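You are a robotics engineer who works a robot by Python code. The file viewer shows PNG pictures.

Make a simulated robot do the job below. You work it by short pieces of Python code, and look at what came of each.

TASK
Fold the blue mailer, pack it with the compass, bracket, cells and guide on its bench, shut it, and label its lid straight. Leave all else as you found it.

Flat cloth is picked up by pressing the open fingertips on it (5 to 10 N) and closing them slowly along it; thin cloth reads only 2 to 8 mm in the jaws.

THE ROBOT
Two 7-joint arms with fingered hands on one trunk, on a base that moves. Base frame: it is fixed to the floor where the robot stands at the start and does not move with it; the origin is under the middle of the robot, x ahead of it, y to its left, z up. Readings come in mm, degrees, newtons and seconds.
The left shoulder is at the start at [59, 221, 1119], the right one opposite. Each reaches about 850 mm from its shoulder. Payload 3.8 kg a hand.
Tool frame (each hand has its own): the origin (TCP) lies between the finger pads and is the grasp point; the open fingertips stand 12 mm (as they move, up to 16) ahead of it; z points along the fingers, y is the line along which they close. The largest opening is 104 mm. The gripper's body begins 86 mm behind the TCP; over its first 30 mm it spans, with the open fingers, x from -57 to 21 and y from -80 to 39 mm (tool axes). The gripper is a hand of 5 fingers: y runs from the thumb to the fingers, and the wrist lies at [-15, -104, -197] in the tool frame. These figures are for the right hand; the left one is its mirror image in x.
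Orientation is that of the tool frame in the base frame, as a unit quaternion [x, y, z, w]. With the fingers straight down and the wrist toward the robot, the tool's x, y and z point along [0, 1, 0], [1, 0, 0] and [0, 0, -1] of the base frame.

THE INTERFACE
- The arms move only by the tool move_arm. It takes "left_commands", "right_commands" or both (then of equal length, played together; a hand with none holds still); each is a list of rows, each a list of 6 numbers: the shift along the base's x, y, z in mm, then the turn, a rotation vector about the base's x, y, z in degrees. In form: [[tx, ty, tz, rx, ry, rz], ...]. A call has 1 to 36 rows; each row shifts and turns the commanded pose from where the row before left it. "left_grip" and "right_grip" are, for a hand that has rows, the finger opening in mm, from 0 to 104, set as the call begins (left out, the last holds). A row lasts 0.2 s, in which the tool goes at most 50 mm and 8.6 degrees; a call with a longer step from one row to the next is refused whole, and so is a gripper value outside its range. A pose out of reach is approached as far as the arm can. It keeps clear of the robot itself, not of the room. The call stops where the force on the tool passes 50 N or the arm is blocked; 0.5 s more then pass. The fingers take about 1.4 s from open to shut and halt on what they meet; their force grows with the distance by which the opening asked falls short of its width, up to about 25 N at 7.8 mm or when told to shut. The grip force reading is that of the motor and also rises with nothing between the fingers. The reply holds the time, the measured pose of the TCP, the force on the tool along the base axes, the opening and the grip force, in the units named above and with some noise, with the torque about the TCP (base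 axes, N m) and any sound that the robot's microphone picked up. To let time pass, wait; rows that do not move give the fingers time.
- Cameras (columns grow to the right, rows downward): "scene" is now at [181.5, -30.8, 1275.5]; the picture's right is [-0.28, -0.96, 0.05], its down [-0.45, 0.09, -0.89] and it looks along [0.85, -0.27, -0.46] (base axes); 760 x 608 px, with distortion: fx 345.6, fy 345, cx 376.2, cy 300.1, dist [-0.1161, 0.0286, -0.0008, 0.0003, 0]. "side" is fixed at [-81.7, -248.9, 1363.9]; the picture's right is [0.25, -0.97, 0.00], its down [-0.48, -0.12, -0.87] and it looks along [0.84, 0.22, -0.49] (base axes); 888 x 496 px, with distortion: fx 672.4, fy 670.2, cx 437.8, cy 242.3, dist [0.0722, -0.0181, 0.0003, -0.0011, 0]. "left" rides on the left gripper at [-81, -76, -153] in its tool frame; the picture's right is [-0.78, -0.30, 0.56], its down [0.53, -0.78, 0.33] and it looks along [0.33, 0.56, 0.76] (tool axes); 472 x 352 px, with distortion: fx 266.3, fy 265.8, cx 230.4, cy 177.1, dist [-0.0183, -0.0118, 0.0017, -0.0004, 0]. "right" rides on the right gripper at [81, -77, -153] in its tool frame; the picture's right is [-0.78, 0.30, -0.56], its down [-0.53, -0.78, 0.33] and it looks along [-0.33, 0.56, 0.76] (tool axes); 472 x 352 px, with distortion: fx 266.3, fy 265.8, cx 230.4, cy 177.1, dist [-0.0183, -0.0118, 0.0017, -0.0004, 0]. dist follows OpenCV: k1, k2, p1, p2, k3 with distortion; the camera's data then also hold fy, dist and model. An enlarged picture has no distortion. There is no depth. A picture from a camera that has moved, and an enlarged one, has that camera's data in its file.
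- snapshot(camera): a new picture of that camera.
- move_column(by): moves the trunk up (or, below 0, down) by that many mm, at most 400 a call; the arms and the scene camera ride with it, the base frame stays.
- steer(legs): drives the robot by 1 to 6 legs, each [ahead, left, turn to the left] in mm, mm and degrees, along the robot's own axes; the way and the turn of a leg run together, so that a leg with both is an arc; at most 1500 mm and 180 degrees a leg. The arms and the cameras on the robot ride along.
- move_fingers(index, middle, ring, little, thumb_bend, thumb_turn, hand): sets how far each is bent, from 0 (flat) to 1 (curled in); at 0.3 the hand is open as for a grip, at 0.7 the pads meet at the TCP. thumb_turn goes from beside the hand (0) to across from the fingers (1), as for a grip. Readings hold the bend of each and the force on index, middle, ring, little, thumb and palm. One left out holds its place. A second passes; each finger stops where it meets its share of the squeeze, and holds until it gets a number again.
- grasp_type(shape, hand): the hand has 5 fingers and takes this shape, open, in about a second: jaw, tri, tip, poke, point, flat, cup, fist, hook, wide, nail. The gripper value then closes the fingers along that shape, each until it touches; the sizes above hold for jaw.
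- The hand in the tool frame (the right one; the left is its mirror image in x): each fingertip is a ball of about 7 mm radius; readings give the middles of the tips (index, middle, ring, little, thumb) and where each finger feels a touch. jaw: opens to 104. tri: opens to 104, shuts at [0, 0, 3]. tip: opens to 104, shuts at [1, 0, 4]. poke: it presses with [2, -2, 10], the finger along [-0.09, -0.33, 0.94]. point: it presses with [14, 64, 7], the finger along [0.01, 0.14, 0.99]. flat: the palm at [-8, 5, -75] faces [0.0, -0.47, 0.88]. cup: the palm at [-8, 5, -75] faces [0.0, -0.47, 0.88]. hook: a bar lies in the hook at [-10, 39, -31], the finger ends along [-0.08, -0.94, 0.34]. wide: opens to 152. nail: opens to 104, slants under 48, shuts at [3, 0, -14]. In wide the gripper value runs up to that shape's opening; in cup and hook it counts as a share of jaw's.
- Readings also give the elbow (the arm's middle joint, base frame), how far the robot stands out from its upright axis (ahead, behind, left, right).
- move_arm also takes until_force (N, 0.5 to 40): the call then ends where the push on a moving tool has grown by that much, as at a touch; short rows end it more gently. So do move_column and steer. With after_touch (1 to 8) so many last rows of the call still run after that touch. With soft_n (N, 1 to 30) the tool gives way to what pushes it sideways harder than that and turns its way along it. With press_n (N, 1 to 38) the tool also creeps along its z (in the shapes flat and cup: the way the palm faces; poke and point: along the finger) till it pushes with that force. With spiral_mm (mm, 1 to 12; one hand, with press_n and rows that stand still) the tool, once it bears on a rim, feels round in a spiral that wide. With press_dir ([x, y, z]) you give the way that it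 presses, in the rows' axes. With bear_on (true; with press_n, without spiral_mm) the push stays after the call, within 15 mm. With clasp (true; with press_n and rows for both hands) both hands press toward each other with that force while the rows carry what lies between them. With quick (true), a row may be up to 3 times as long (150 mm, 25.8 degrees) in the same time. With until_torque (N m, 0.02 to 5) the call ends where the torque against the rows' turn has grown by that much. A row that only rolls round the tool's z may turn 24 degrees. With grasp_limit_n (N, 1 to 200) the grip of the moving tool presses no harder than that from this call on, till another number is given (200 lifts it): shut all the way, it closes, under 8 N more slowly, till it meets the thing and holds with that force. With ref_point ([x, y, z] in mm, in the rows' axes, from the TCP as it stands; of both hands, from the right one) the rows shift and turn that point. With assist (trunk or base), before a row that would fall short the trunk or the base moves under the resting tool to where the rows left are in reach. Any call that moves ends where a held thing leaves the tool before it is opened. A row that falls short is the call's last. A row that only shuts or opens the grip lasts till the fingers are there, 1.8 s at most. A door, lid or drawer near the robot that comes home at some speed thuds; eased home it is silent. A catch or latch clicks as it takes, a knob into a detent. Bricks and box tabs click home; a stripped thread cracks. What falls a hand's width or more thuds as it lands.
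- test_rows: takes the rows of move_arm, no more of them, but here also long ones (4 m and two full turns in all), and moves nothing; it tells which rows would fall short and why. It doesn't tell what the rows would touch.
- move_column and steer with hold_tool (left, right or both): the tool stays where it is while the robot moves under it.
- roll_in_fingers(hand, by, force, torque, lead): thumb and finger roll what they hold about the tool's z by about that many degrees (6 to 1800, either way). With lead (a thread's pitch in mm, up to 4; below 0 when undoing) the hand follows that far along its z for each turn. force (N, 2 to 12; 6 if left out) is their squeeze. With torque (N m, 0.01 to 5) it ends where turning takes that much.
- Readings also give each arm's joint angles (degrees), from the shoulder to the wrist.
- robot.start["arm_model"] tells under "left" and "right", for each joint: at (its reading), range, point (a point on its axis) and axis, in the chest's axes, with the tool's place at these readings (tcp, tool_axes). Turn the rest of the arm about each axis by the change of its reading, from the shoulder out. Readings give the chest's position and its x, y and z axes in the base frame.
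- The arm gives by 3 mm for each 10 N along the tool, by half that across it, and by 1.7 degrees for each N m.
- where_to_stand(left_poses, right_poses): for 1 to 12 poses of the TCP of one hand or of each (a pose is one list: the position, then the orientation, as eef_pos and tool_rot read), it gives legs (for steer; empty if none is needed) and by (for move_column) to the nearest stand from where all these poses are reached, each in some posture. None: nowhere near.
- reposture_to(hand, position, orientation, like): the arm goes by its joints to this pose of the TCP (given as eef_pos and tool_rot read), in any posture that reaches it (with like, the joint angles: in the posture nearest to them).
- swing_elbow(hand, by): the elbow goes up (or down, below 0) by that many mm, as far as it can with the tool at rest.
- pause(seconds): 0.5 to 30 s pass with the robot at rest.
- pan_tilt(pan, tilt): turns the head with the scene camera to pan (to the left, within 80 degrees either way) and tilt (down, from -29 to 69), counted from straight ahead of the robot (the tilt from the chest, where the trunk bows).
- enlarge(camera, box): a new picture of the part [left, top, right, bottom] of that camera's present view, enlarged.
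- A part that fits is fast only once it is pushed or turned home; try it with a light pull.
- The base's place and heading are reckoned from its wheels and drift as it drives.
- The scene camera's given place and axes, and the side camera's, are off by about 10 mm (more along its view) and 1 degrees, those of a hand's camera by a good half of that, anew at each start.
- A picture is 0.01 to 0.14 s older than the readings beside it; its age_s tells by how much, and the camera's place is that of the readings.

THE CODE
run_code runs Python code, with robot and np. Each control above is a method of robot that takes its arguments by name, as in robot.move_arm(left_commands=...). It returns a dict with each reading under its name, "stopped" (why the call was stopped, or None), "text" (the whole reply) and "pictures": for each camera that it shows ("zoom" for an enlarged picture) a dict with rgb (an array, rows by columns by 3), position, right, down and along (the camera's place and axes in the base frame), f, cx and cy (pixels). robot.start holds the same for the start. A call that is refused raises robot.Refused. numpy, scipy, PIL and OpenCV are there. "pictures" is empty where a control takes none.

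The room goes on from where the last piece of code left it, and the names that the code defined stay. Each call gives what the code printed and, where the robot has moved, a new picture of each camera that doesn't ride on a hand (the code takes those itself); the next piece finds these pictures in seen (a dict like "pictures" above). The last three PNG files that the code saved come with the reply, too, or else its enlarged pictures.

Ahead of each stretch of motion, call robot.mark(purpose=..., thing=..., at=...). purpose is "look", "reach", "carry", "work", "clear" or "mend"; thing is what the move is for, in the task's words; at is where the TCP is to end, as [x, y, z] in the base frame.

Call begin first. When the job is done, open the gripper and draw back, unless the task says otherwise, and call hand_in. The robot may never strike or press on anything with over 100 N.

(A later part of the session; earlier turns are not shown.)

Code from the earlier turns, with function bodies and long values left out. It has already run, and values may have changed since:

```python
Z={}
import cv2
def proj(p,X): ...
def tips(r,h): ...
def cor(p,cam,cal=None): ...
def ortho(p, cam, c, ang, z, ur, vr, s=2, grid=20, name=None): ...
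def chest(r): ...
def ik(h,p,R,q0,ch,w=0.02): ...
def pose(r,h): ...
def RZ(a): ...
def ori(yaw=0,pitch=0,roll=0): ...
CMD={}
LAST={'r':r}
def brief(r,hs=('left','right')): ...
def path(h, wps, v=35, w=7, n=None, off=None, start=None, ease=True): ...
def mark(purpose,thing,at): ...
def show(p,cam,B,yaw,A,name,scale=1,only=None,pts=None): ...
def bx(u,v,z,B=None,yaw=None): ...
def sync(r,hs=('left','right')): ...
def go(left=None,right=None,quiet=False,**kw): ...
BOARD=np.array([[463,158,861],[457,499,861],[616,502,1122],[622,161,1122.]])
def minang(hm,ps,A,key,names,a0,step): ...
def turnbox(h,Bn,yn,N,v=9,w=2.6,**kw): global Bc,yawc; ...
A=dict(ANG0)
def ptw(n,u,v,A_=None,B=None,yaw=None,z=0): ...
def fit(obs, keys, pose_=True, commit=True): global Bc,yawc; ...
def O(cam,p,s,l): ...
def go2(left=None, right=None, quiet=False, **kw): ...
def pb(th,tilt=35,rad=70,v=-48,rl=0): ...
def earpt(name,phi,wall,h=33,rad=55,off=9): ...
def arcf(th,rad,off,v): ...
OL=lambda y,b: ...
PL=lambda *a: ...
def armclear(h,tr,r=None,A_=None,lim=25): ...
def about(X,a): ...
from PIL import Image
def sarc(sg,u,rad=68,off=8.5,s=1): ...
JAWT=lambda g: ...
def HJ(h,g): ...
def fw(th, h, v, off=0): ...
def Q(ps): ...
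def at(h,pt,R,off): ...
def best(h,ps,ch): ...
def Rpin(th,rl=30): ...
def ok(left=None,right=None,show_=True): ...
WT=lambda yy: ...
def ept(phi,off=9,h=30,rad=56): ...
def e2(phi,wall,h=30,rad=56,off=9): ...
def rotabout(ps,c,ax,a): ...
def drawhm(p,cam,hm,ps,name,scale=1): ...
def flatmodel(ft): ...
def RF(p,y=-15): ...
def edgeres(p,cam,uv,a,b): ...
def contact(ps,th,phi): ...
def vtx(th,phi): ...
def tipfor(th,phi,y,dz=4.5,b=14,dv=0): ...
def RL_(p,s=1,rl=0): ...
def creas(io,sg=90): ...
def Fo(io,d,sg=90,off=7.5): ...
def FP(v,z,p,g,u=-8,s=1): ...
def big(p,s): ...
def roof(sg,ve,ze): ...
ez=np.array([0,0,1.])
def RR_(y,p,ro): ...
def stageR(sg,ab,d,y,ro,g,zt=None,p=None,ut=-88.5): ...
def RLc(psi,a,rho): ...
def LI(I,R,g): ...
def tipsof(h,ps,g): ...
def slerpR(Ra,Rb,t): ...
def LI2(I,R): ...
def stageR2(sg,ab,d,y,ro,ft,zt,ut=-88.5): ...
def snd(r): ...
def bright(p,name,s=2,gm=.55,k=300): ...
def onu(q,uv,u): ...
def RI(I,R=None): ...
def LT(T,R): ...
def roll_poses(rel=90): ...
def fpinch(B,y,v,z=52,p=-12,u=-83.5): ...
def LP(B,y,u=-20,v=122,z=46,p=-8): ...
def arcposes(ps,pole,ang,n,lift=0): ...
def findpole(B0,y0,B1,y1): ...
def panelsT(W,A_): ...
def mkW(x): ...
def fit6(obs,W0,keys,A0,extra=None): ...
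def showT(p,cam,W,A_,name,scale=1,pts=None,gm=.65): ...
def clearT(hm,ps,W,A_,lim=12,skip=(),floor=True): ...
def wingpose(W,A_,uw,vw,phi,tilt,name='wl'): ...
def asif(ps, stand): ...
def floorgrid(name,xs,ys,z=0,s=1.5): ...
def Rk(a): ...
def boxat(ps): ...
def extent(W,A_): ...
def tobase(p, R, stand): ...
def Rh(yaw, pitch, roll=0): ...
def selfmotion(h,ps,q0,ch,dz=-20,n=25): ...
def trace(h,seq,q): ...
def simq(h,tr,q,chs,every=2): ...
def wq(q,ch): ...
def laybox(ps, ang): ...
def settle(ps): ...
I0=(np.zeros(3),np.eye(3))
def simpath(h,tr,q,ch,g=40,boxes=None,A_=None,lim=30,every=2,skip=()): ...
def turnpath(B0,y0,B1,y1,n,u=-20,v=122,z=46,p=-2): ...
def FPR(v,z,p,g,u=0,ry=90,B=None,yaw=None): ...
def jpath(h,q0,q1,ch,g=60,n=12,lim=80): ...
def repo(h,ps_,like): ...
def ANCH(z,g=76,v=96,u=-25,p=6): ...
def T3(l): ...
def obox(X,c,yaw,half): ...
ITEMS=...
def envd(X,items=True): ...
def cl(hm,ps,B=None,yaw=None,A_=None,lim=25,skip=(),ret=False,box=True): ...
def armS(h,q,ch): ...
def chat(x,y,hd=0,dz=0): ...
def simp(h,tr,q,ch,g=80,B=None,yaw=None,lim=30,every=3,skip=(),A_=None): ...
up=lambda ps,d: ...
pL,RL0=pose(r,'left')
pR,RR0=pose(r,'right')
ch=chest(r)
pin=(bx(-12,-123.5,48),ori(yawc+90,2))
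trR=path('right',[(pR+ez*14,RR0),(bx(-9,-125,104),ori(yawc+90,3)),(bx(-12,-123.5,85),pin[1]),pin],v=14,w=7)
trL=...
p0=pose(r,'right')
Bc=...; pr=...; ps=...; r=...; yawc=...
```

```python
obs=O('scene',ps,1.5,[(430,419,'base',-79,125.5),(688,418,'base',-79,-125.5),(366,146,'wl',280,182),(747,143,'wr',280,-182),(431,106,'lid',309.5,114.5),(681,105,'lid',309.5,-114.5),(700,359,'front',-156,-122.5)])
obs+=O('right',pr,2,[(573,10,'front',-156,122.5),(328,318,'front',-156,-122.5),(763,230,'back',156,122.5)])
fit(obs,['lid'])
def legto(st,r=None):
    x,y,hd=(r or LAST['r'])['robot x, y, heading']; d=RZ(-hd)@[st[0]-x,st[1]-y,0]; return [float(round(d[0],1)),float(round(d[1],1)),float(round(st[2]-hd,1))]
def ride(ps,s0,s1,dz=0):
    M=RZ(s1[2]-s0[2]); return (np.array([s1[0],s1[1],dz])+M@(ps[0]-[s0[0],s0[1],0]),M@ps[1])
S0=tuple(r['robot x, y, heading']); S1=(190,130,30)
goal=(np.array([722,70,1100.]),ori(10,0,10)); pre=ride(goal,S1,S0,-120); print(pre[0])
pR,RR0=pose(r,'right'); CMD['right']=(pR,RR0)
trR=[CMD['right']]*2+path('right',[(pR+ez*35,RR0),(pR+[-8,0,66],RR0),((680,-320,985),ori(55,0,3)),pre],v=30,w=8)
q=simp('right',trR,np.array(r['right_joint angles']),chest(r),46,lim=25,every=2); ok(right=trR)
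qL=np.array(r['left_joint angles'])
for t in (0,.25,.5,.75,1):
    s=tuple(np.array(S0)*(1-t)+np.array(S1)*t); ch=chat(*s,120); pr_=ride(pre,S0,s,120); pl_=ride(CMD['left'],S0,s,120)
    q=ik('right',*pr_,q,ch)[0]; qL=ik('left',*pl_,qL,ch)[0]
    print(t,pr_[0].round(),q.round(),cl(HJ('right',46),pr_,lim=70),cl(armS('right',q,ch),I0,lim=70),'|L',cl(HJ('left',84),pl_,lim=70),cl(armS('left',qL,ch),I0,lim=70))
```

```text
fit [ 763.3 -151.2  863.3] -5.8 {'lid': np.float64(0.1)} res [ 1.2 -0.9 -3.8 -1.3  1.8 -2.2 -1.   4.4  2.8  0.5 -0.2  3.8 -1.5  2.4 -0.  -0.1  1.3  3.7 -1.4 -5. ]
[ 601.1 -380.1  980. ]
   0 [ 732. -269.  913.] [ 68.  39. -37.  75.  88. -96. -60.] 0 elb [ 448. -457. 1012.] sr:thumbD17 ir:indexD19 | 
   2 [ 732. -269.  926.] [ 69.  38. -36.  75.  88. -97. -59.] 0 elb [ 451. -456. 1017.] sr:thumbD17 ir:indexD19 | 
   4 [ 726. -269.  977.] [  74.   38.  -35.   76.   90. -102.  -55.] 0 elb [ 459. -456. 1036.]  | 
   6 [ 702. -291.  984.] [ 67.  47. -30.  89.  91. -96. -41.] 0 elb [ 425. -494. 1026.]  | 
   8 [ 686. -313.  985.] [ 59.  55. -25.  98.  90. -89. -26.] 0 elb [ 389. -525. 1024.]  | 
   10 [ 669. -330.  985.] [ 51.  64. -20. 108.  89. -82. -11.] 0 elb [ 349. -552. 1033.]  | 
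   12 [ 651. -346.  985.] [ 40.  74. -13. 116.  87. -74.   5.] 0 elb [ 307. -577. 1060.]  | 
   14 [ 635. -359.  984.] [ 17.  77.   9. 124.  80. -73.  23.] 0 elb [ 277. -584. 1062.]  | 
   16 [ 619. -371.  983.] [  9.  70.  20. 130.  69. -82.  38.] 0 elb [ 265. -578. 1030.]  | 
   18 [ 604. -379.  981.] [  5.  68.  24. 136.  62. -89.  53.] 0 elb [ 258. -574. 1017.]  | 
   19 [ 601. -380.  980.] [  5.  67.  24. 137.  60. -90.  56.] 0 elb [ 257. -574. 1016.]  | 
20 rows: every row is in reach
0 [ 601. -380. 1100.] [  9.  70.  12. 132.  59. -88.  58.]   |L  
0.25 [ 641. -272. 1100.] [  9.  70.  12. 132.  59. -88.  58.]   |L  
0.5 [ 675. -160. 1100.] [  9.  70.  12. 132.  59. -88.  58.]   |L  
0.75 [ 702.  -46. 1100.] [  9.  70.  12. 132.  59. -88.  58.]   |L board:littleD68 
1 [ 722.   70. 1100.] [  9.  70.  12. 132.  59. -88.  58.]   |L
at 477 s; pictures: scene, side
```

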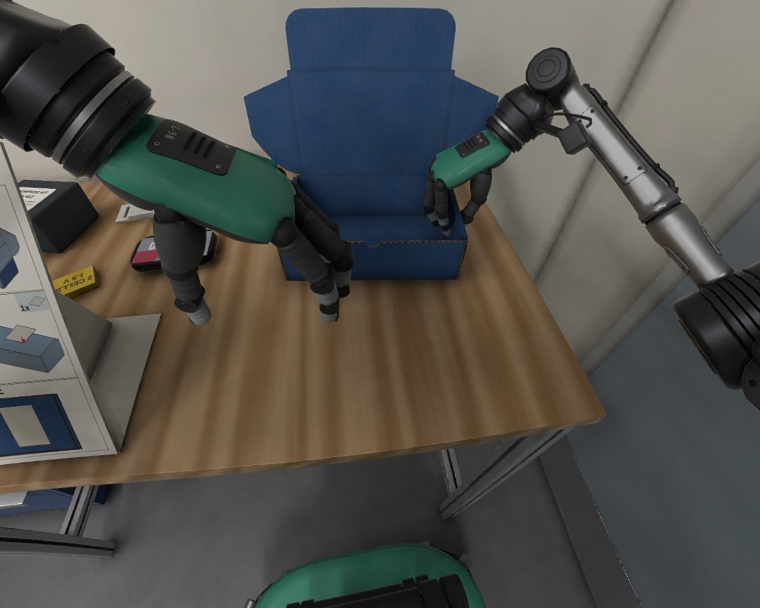

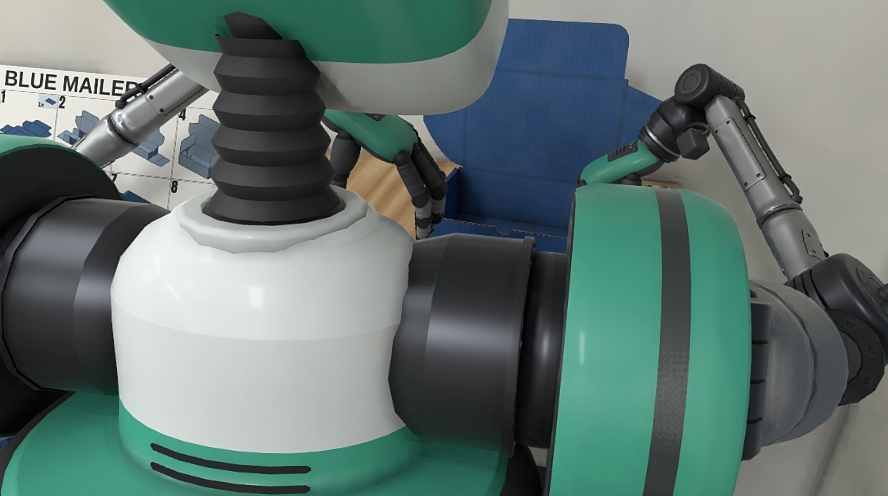

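```python
goal=(np.array([764,98,1100.]),ori(32,0,5)); pre=ride(goal,S1,S0,-120); print(pre[0])
trR=[CMD['right']]*2+path('right',[(pR+ez*35,RR0),(pR+[-8,0,66],RR0),((685,-320,985),ori(50,0,3)),pre],v=30,w=8)
q=simp('right',trR,np.array(r['right_joint angles']),chest(r),46,lim=25,every=4)
m=min(cl(HJ('right',46),ride(pre,S0,tuple(np.array(S0)*(1-t)+np.array(S1)*t),120),ret=True) for t in np.linspace(0,1,9)); print('min clearance on the drive',m)
if ok(right=trR) and m>35:
    mark('clear','blue mailer',pre[0])
    r=go2(right=trR,right_grip=46); print(r['right_joint angles']); snd(r)
    mark('reach','compass',goal[0])
    r=robot.move_column(by=120); sync(r); print(r['stopped'],r['right_eef_pos'],r['left_eef_pos'],r['right_joint angles'])
    if r['right_eef_pos'][2]>1080:
        r=robot.steer(legs=[legto(S1)]); sync(r); brief(r); print(r['robot x, y, heading'],r['chest position'],r['right_joint angles']); snd(r)
```

```text
[ 651.2 -374.   980. ]
   0 [ 732. -269.  913.] [ 68.  39. -37.  75.  88. -96. -60.] 0 elb [ 448. -457. 1012.] sr:thumbD17 ir:indexD19 | 
   4 [ 726. -269.  977.] [  74.   38.  -35.   76.   90. -102.  -55.] 0 elb [ 459. -456. 1036.]  | 
   8 [ 693. -307.  985.] [ 61.  54. -26.  97.  89. -90. -26.] 0 elb [ 396. -519. 1023.]  | 
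   12 [ 669. -344.  984.] [ 46.  69. -18. 113.  83. -77.   5.] 0 elb [ 328. -566. 1045.]  | 
   16 [ 651. -374.  980.] [ 34.  85. -12. 123.  76. -69.  36.] 0 elb [ 280. -589. 1101.]  | 
min clearance on the drive 73.21907357289194
17 rows: every row is in reach
t 481.8 stopped: None
  left [504.7, -35.2, 1025.5] F [-0.2, 0.2, 0.3] M [0.0, 0.0, 0.02] gap 84.4 gf 0.1 ff [0.0, 0.0, 0.0, 0.0, 0.0, 0.0] elb [ 416.  322. 1046.]
  right [651.7, -373.7, 980.2] F [-0.1, -0.3, -1.0] M [0.0, -0.02, 0.0] gap 46.7 gf 0.0 ff [0.0, 0.1, 0.0, 0.0, 0.0, 0.1] elb [ 282. -593. 1100.]
  extra {"right joints allow a turn about the tool's z of": [150.0, -190.0]}
[34.7, 84.6, -12.2, 122.8, 76.0, -69.6, 35.6]
SOUND: []
None [652.9, -374.2, 1098.0] [505.7, -37.0, 1144.0] [35.4, 69.1, -16.1, 115.4, 66.8, -79.1, 30.3]
t 486.1 stopped: None
  left [429.4, 338.8, 1145.7] F [-0.1, 1.1, 0.1] M [-0.03, 0.0, 0.01] gap 84.4 gf 0.0 ff [0.0, 0.0, 0.0, 0.0, 0.1, 0.1] elb [ 179.  584. 1148.]
  right [713.6, 103.2, 1098.3] F [0.6, 0.4, -0.6] M [-0.04, 0.01, 0.03] gap 46.7 gf 0.2 ff [0.0, 0.1, 0.1, 0.0, 0.0, 0.1] elb [ 481. -235. 1167.]
[133.6, 135.1, 30.2] [123.5, 127.1, 1247.2] [35.7, 69.0, -16.1, 115.4, 66.8, -79.3, 30.4]
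SOUND: []
at 486 s; pictures: scene, side
```

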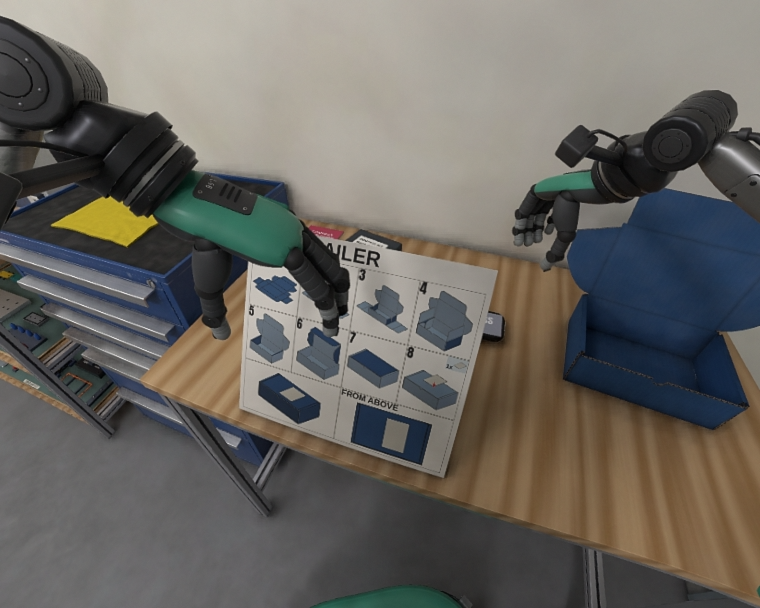

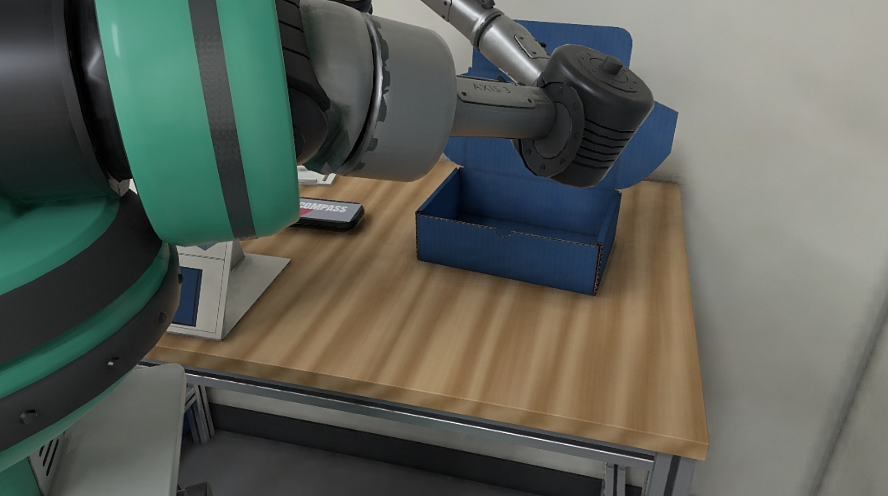

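```python
def legto(st,r=None):
    x,y,hd=(r or LAST['r'])['robot x, y, heading']; a=st[2]-hd; k=np.sinc(a/360); d=RZ(-hd-a/2)@[st[0]-x,st[1]-y,0]/k; return [float(round(d[0],1)),float(round(d[1],1)),float(round(a,1))]
Z['S1a_scene']=seen['scene']; Z['S1a_r']=robot.snapshot(camera='right')['pictures']['right']; Z['S1a_l']=robot.snapshot(camera='left')['pictures']['left']
r=robot.steer(legs=[legto((192,132,30.2))]); sync(r); brief(r); print(r['robot x, y, heading'],r['chest position'],r['stands out'])
pr=robot.snapshot(camera='right')['pictures']['right']; pl=robot.snapshot(camera='left')['pictures']['left']; ps=robot.snapshot(camera='scene')['pictures']['scene']
def showI(p,cam,name,scale=2,pts=None,gm=.75,items=None):
    q=cor(p,cam); im=cv2.resize(p['rgb'],None,fx=scale,fy=scale,interpolation=cv2.INTER_CUBIC); im=np.clip((im/255.)**gm*260,0,255).astype('u1')
    for k,(c,y,h) in (items or ITEMS).items():
        P=np.array([np.array(c)+RZ(y)@[a*h[0],b*h[1],h[2]] for a,b in((1,1),(1,-1),(-1,-1),(-1,1))]); PP=np.concatenate([np.linspace(P[i],P[(i+1)%4],5) for i in range(4)])
        if np.min((PP-q['position'])@q['along'])<15: continue
        uv=(proj(q,PP)+.5)*scale-.5
        if np.abs(uv).max()<8000: cv2.polylines(im,[np.round(uv*8).astype('i4')],True,(0,255,0),1,cv2.LINE_AA,3)
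    if pts is not None:
        for x in np.array(pts).reshape(-1,3):
            u=proj(q,x)*scale; d=(x-q['position'])@q['along']
            if d>10 and np.abs(u).max()<5000: cv2.circle(im,(int(u[0]),int(u[1])),max(1,int(7*q['f']/d*scale)),(255,0,0),1,cv2.LINE_AA)
    Image.fromarray(im).save(name)
showI(pr,'right','b.png'); showI(pl,'left','c.png'); show(ps,'scene',Bc,yawc,A,'a.png',1.5,pts=BOARD)
```

```text
t 487.8 stopped: None
  left [487.7, 333.9, 1146.3] F [0.5, -0.2, -0.2] M [-0.01, 0.0, 0.02] gap 84.4 gf 0.1 ff [0.0, 0.1, 0.0, 0.0, 0.0, 0.0] elb [ 237.  578. 1148.]
  right [772.1, 98.7, 1098.1] F [-0.4, 0.3, 0.2] M [-0.01, -0.04, -0.02] gap 46.7 gf 0.0 ff [0.1, 0.0, 0.0, 0.0, 0.0, 0.0] elb [ 540. -242. 1167.]
[190.2, 131.4, 30.2] [181.3, 121.6, 1248.2] [548.0, 375.0, 441.0, 567.0]
at 488 s; pictures: scene, side, b.png, c.png, a.png
```

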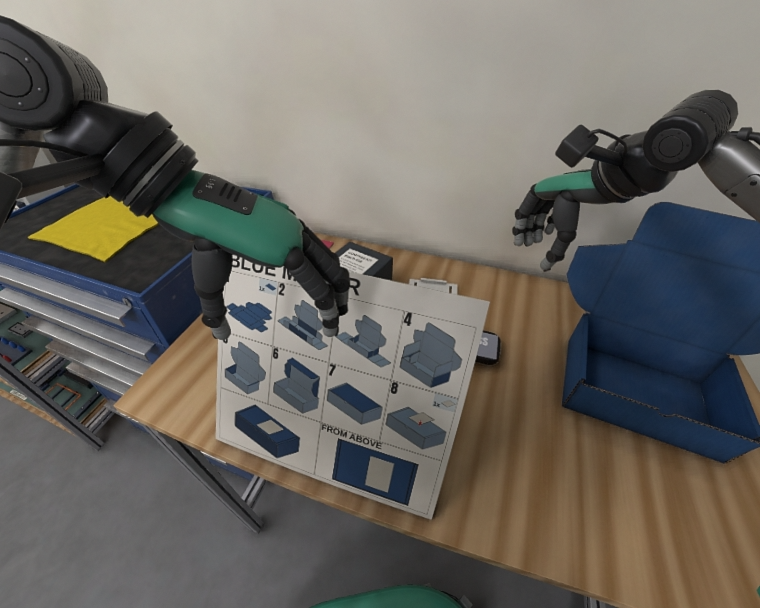

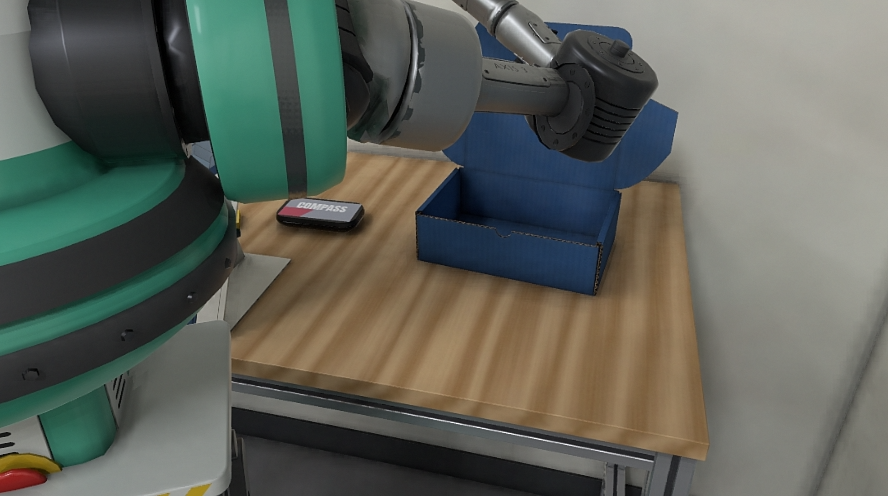

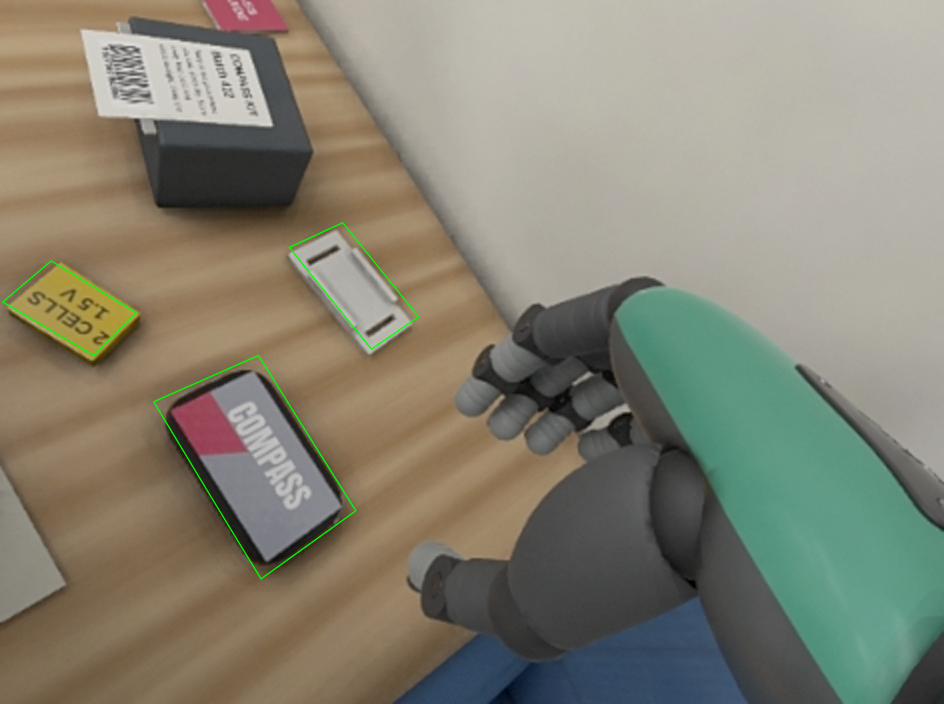

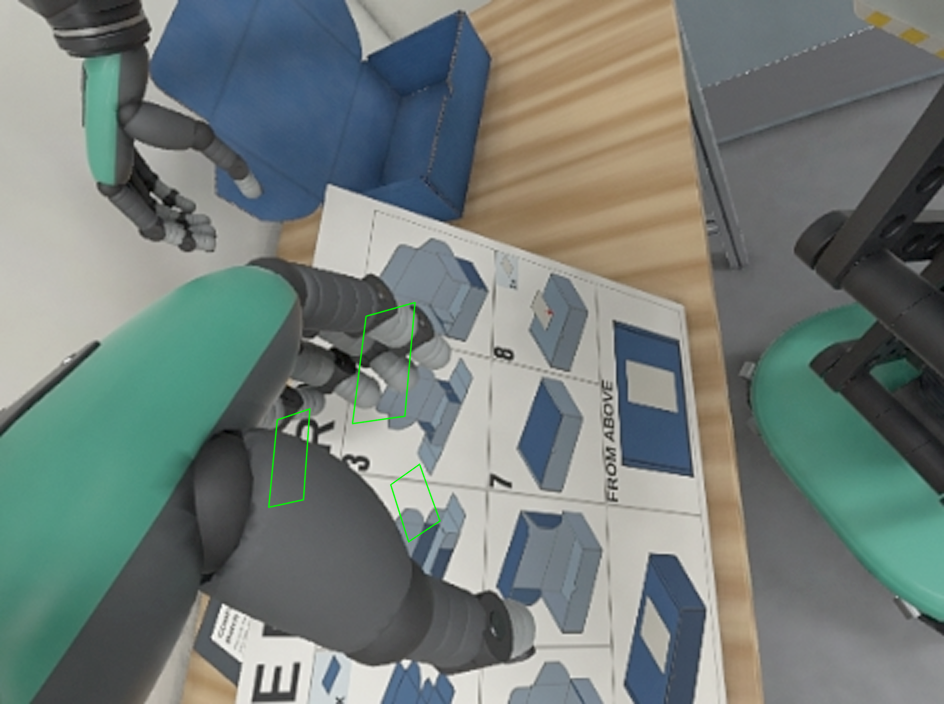

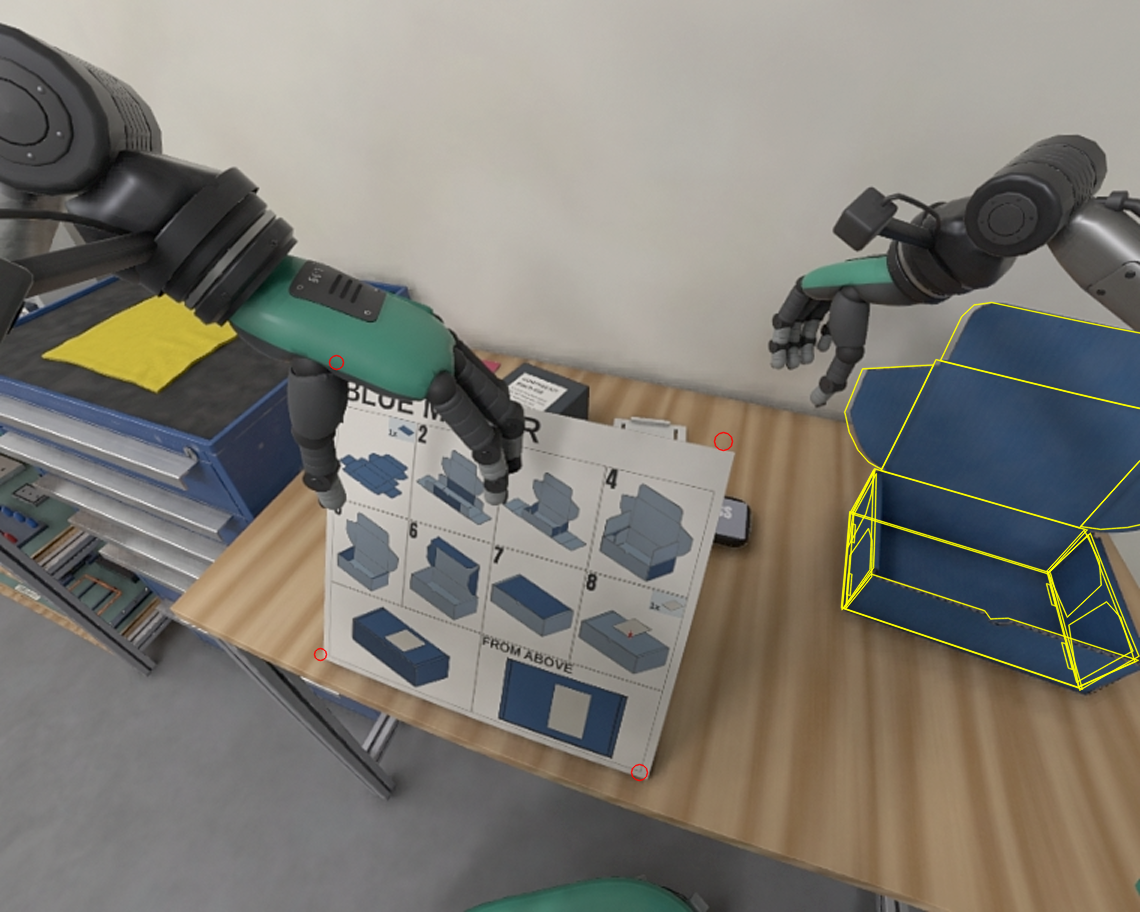

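```python
BOARD=BOARD+[-3,-7,0]
zi=robot.enlarge(camera='right',box=[0,100,230,300])['pictures']['zoom']; Z['S1_items']=zi
zl=robot.enlarge(camera='right',box=[30,0,170,110])['pictures']['zoom']; Z['S1_label']=zl; Z['S1_r']=pr
a=ortho(zi,'right',(0,0),0,885.5,(720,820),(80,240),s=4,grid=10); b=ortho(zi,'right',(0,0),0,866.5,(865,965),(175,335),s=4,grid=10); c=ortho(zi,'right',(0,0),0,873,(670,770),(230,390),s=4,grid=10)
d=ortho(zl,'right',(0,0),0,937,(760,960),(320,520),s=3.2,grid=20)
Image.fromarray(np.vstack([a,b])).save('a.png'); Image.fromarray(np.vstack([c,d])).save('b.png'); bright(zl,'c.png',2,.8,260)
```

```text
at 488 s; pictures: a.png, b.png, c.png
```

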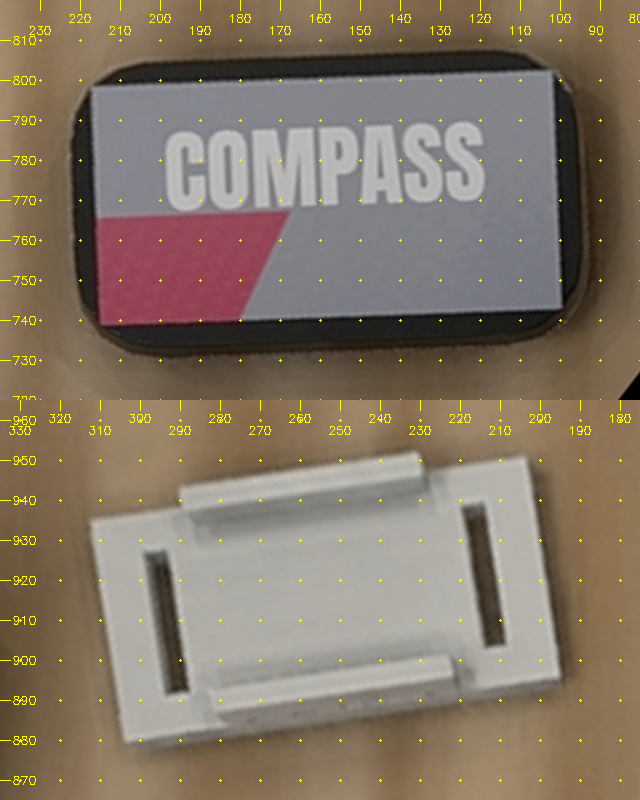

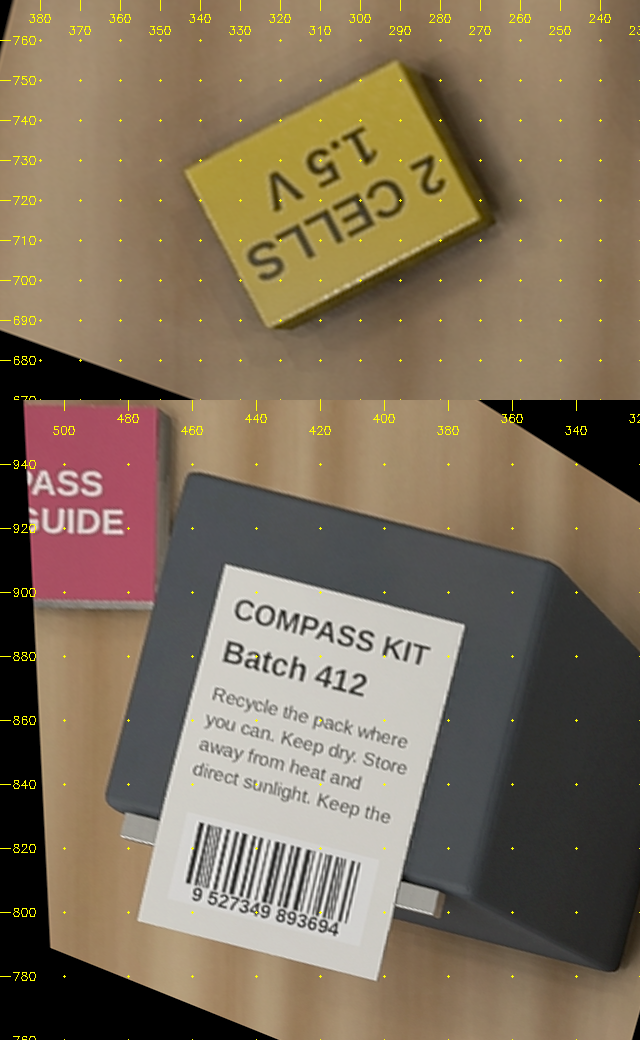

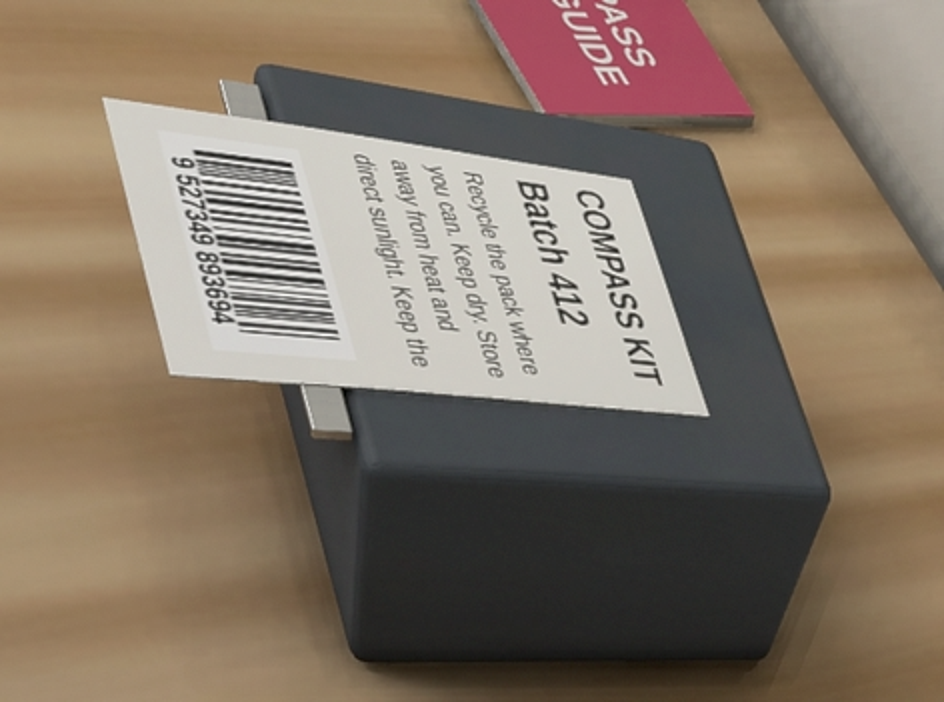

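```python
ITEMS={'compass':((770.5,158.5,873),2,(36.5,64,12.5)),'bracket':((915.3,253.5,863.5),8.1,(28,55,3)),'cells':((721.5,306.5,867),27.5,(22,30,6.5))}
r=LAST['r']; ch=chest(r); q0=np.array(r['right_joint angles'])
gC=(np.array([770.5,162,883.]),ori(2,0,18))
tr1=path('right',[((775,140,1000),ori(12,0,15)),up(gC,50)],v=32,w=7)
q=simp('right',tr1,q0,ch,92,lim=45,every=2); ok(right=tr1)
tr2=path('right',[gC],start=tr1[-1],v=16); q=simp('right',tr2,q,ch,92,lim=45,every=2)
pC=(bx(3,36,23.5),ori(yawc,0,18))
tr3=path('right',[up(gC,45),((768,70,985),ori(-1,0,18)),(pC[0]+[0,10,100],pC[1]),up(pC,60),pC],start=gC,v=34); q=simp('right',tr3,q,ch,72,lim=30,every=2,skip=('compass',)); ok(right=tr1+tr2+tr3)
print(cl(HJ('right',84),pC,lim=30))
```

```text
0 [ 773.  103. 1088.] [ 34.  68. -17. 116.  65. -78.  34.] 0 elb [ 535. -239. 1163.]  | 
   2 [ 775.  123. 1044.] [ 29.  65. -18. 116.  55. -74.  47.] 0 elb [ 530. -233. 1141.]  | 
   4 [775. 143. 993.] [ 24.  60. -22. 116.  43. -71.  60.] 0 elb [ 523. -221. 1111.]  | 
   6 [772. 158. 945.] [ 21.  54. -25. 114.  31. -70.  70.] 0 elb [ 513. -206. 1082.] board:wrist27 | board:wrist35
   7 [770. 162. 933.] [ 20.  53. -26. 114.  29. -69.  72.] 0 elb [ 510. -202. 1076.] board:wrist20 compass:ringD35 | board:wrist29
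8 rows: every row is in reach
   0 [770. 162. 927.] [ 20.  52. -26. 113.  28. -69.  72.] 0 elb [ 508. -202. 1074.] board:wrist20 compass:ringD29 | board:wrist29
   2 [770. 162. 901.] [ 18.  51. -28. 111.  25. -65.  72.] 0 elb [ 503. -201. 1067.] board:wrist27 table:ringD24 compass:middleD11 | board:wrist36
   4 [770. 162. 883.] [ 17.  50. -28. 109.  24. -63.  73.] 0 elb [ 499. -199. 1062.] board:wrist34 table:ringD6 compass:littleD7 | board:wrist43
   0 [770. 162. 897.] [ 18.  51. -28. 111.  25. -65.  73.] 0 elb [ 502. -200. 1066.] board:wrist28 table:ringD18 | board:wrist37
   2 [770. 148. 952.] [ 19.  56. -23. 117.  32. -71.  72.] 0 elb [ 510. -215. 1088.]  | board:wrist40
   4 [768.  91. 982.] [  6.  69. -10. 122.  41. -67.  74.] 0 elb [ 494. -265. 1137.]  | 
   6 [768.  27. 986.] [-18.  63.  19. 124.  44. -67.  64.] 0 elb [ 444. -287. 1121.]  | 
   8 [769. -37. 986.] [-28.  54.  35. 124.  48. -67.  52.] 0 elb [ 398. -293. 1099.]  | 
   10 [ 770. -102.  987.] [-33.  48.  46. 121.  53. -67.  41.] 0 elb [ 366. -294. 1090.] lid:middleM29 | 
   12 [ 770. -116.  929.] [-35.  44.  40. 116.  50. -59.  37.] 0 elb [ 349. -289. 1078.] front:thumb27 back:middleM22 lid:middleM22 | 
   14 [ 770. -116.  887.] [-34.  43.  35. 112.  48. -53.  35.] 0 elb [ 345. -282. 1069.] table:ringD8 base:ringD5 front:thumb23 back:middleM18 lid:middleP26 | 
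28 rows: every row is in reach
table:ringD9 base:ringD6 front:thumb19 back:middleM13 lid:middleP23
at 488 s; pictures: scene, side
```

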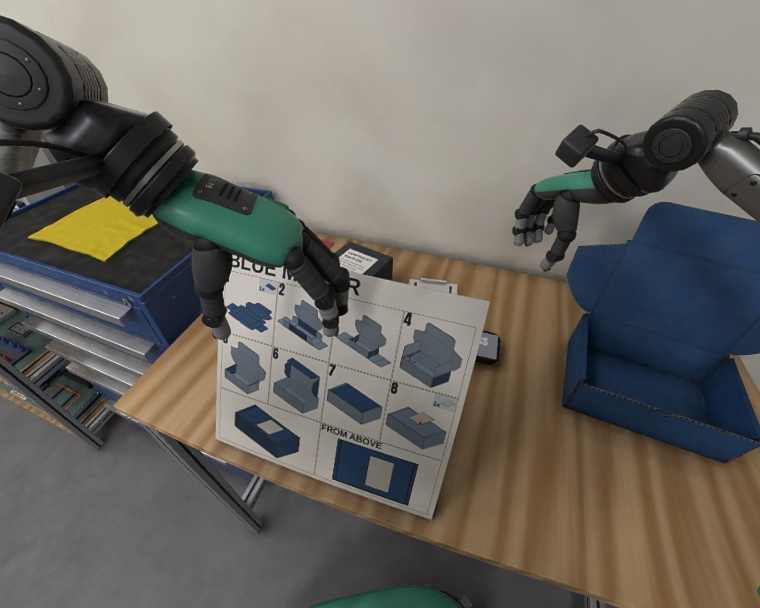

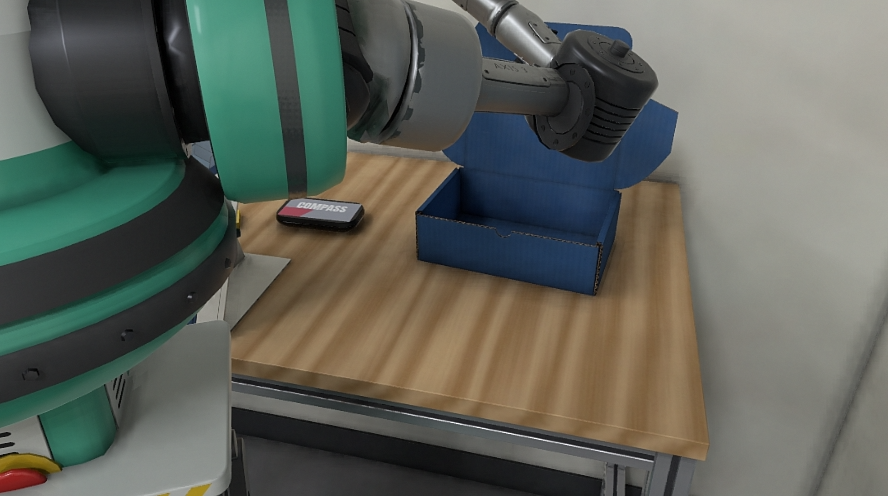

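```python
tr1=path('right',[((775,112,1000),ori(12,0,15)),((771,140,928),gC[1])],v=32,w=7)
q=simp('right',tr1,q0,ch,92,lim=45,every=2)
if ok(right=tr1):
    mark('reach','compass',gC[0])
    r=go(right=tr1,right_grip=92); print(r['right_joint angles'])
    pr=robot.snapshot(camera='right')['pictures']['right']; ps=robot.snapshot(camera='scene')['pictures']['scene']
    showI(pr,'right','b.png',pts=tips(r,'right')); print(tips(r,'right').round())
```

```text
0 [ 773.   99. 1088.] [ 33.  69. -16. 116.  65. -77.  33.] 0 elb [ 532. -243. 1166.]  | 
   2 [ 775.  104. 1042.] [ 23.  70. -15. 117.  58. -70.  47.] 0 elb [ 520. -251. 1155.]  | 
   4 [775. 115. 987.] [ 17.  65. -17. 118.  46. -67.  61.] 0 elb [ 510. -246. 1128.]  | 
   6 [772. 134. 939.] [ 15.  58. -21. 116.  33. -66.  70.] 0 elb [ 503. -227. 1092.] board:cam33 compass:ringD41 | board:wrist55
   7 [771. 140. 928.] [ 15.  56. -23. 115.  30. -66.  72.] 0 elb [ 501. -221. 1084.] board:cam34 compass:ringD30 | board:wrist48
8 rows: every row is in reach
t 489.8 stopped: None
  left [488.5, 334.4, 1145.5] F [-0.5, 0.2, 0.4] M [0.04, 0.02, 0.01] gap 84.4 gf 0.1 ff [0.0, 0.0, 0.0, 0.0, 0.0, 0.1] elb [ 237.  578. 1148.]
  right [771.3, 140.1, 927.8] F [-0.2, -0.1, -0.8] M [0.02, -0.01, 0.0] gap 91.7 gf 0.0 ff [0.0, 0.0, 0.0, 0.1, 0.0, 0.1] elb [ 502. -224. 1086.]
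  extra {"right joints allow a turn about the tool's z of": [120.0, -40.0]}
[15.7, 56.5, -22.8, 115.2, 30.6, -66.5, 72.0]
[[825. 148. 925.]
 [825. 133. 920.]
 [825. 116. 919.]
 [826.  95. 930.]
 [718. 140. 926.]]
at 490 s; pictures: scene, side, b.png
```

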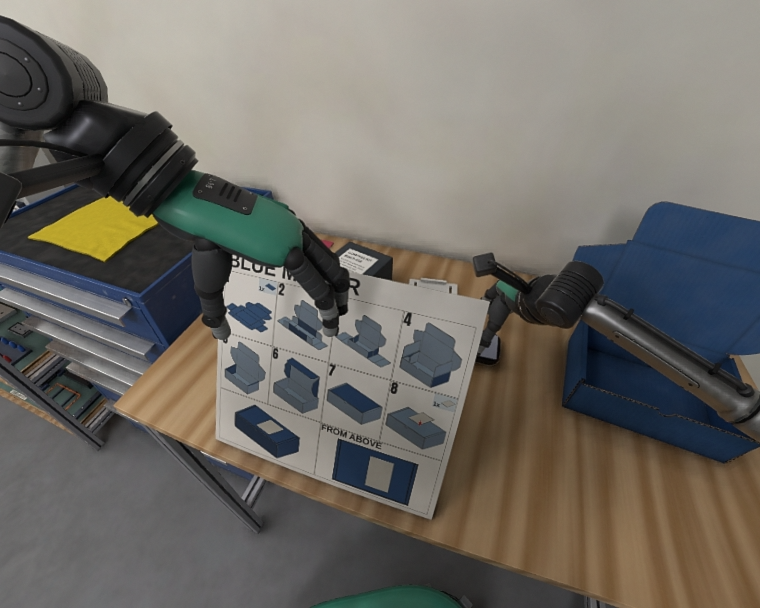

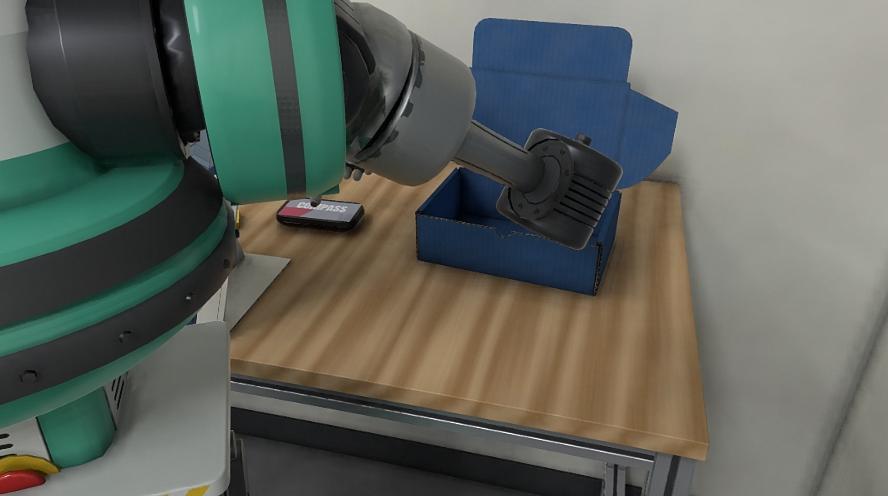

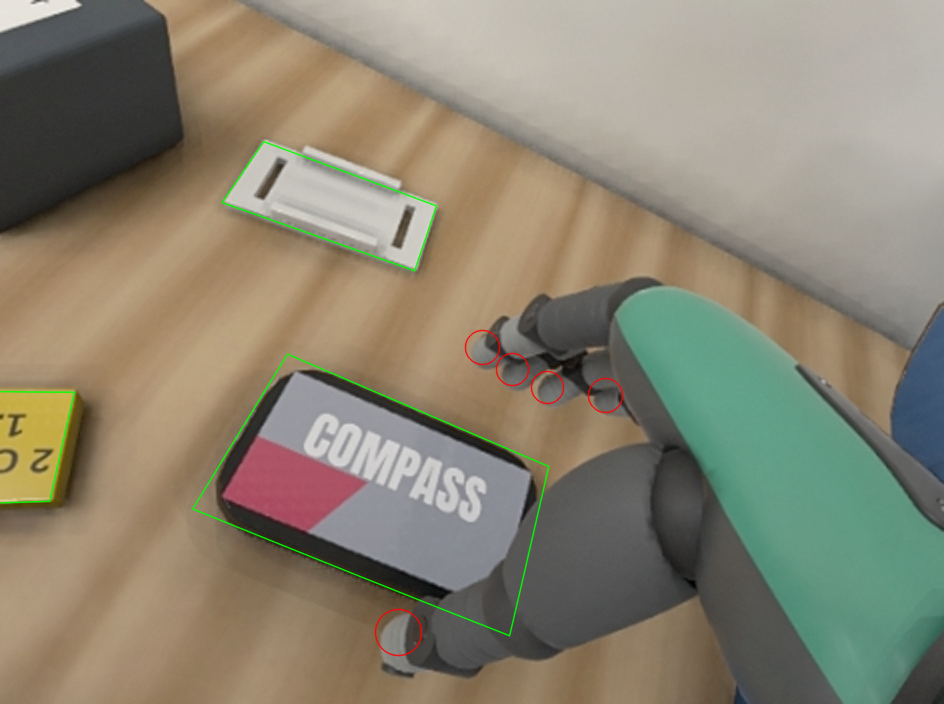

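```python
gC=(np.array([770.8,161,880.]),ori(2,0,18))
r=go(right=path('right',[gC],v=16),quiet=True)
r=robot.move_arm(right_commands=[[0]*6],right_grip=0); sync(r); brief(r,('right',)); print(tips(r,'right').round()); GC=pose(r,'right')
if 60<r['right_finger_gap']<80:
    hz=GC[0][2]-860.5; pC=(bx(3,36,hz),ori(yawc,0,18))
    tr3=path('right',[(GC[0]+[0,-8,30],GC[1]),((768,60,990),ori(-1,0,18)),(pC[0]+[0,14,105],pC[1]),up(pC,88)],v=34,start=GC); CMD['right']=GC
    if ok(right=tr3):
        mark('carry','compass',pC[0]); r=go(right=tr3); print(r['right_joint angles'])
        pr=robot.snapshot(camera='right')['pictures']['right']; ps=robot.snapshot(camera='scene')['pictures']['scene']
        show(pr,'right',Bc,yawc,A,'b.png',2,only=['base','front','back','il','ir']); show(ps,'scene',Bc,yawc,A,'a.png',1.5)
```

```text
t 492.8 stopped: None
  right [771.1, 160.9, 881.3] F [-0.5, -0.7, 0.4] M [-0.01, 0.0, -0.02] gap 68.9 gf 24.7 ff [4.1, 1.8, 2.1, 0.0, 8.4, 0.1] elb [ 498. -197. 1058.]
  extra {'left_mean force': [0.0, -0.07, -0.04], 'right_mean force': [0.07, 0.17, 0.07], 'right_touch': [[6.0, 35.3, 5.0], [-10.5, 34.8, 5.0], [-27.8, 34.0, 1.7], None, [-0.1, -39.2, 4.1]], "right joints allow a turn about the tool's z of": [120.0, -40.0]}
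[[810. 170. 879.]
 [812. 153. 874.]
 [811. 137. 873.]
 [811. 118. 880.]
 [727. 161. 879.]]
12 rows: every row is in reach
t 495.8 stopped: None
  left [488.8, 334.3, 1145.3] F [0.7, -0.3, 0.4] M [0.02, 0.02, 0.03] gap 84.4 gf 0.2 ff [0.1, 0.0, 0.1, 0.1, 0.1, 0.0] elb [ 233.  575. 1149.]
  right [770.4, -116.1, 970.9] F [0.7, -0.7, -2.5] M [0.01, -0.01, 0.0] gap 67.5 gf 24.6 ff [11.8, 6.5, 3.8, 0.9, 23.4, 0.1] elb [ 355. -301. 1099.]
  extra {'right_touch': [[5.8, 36.1, 4.8], [-11.6, 35.6, 5.1], [-26.5, 34.8, 1.2], [-42.9, 31.8, -11.1], [-0.4, -37.9, 3.7]], "right joints allow a turn about the tool's z of": [130.0, -200.0]}
[-38.7, 48.3, 47.2, 119.1, 55.1, -61.6, 39.5]
at 496 s; pictures: scene, side, b.png, a.png
```

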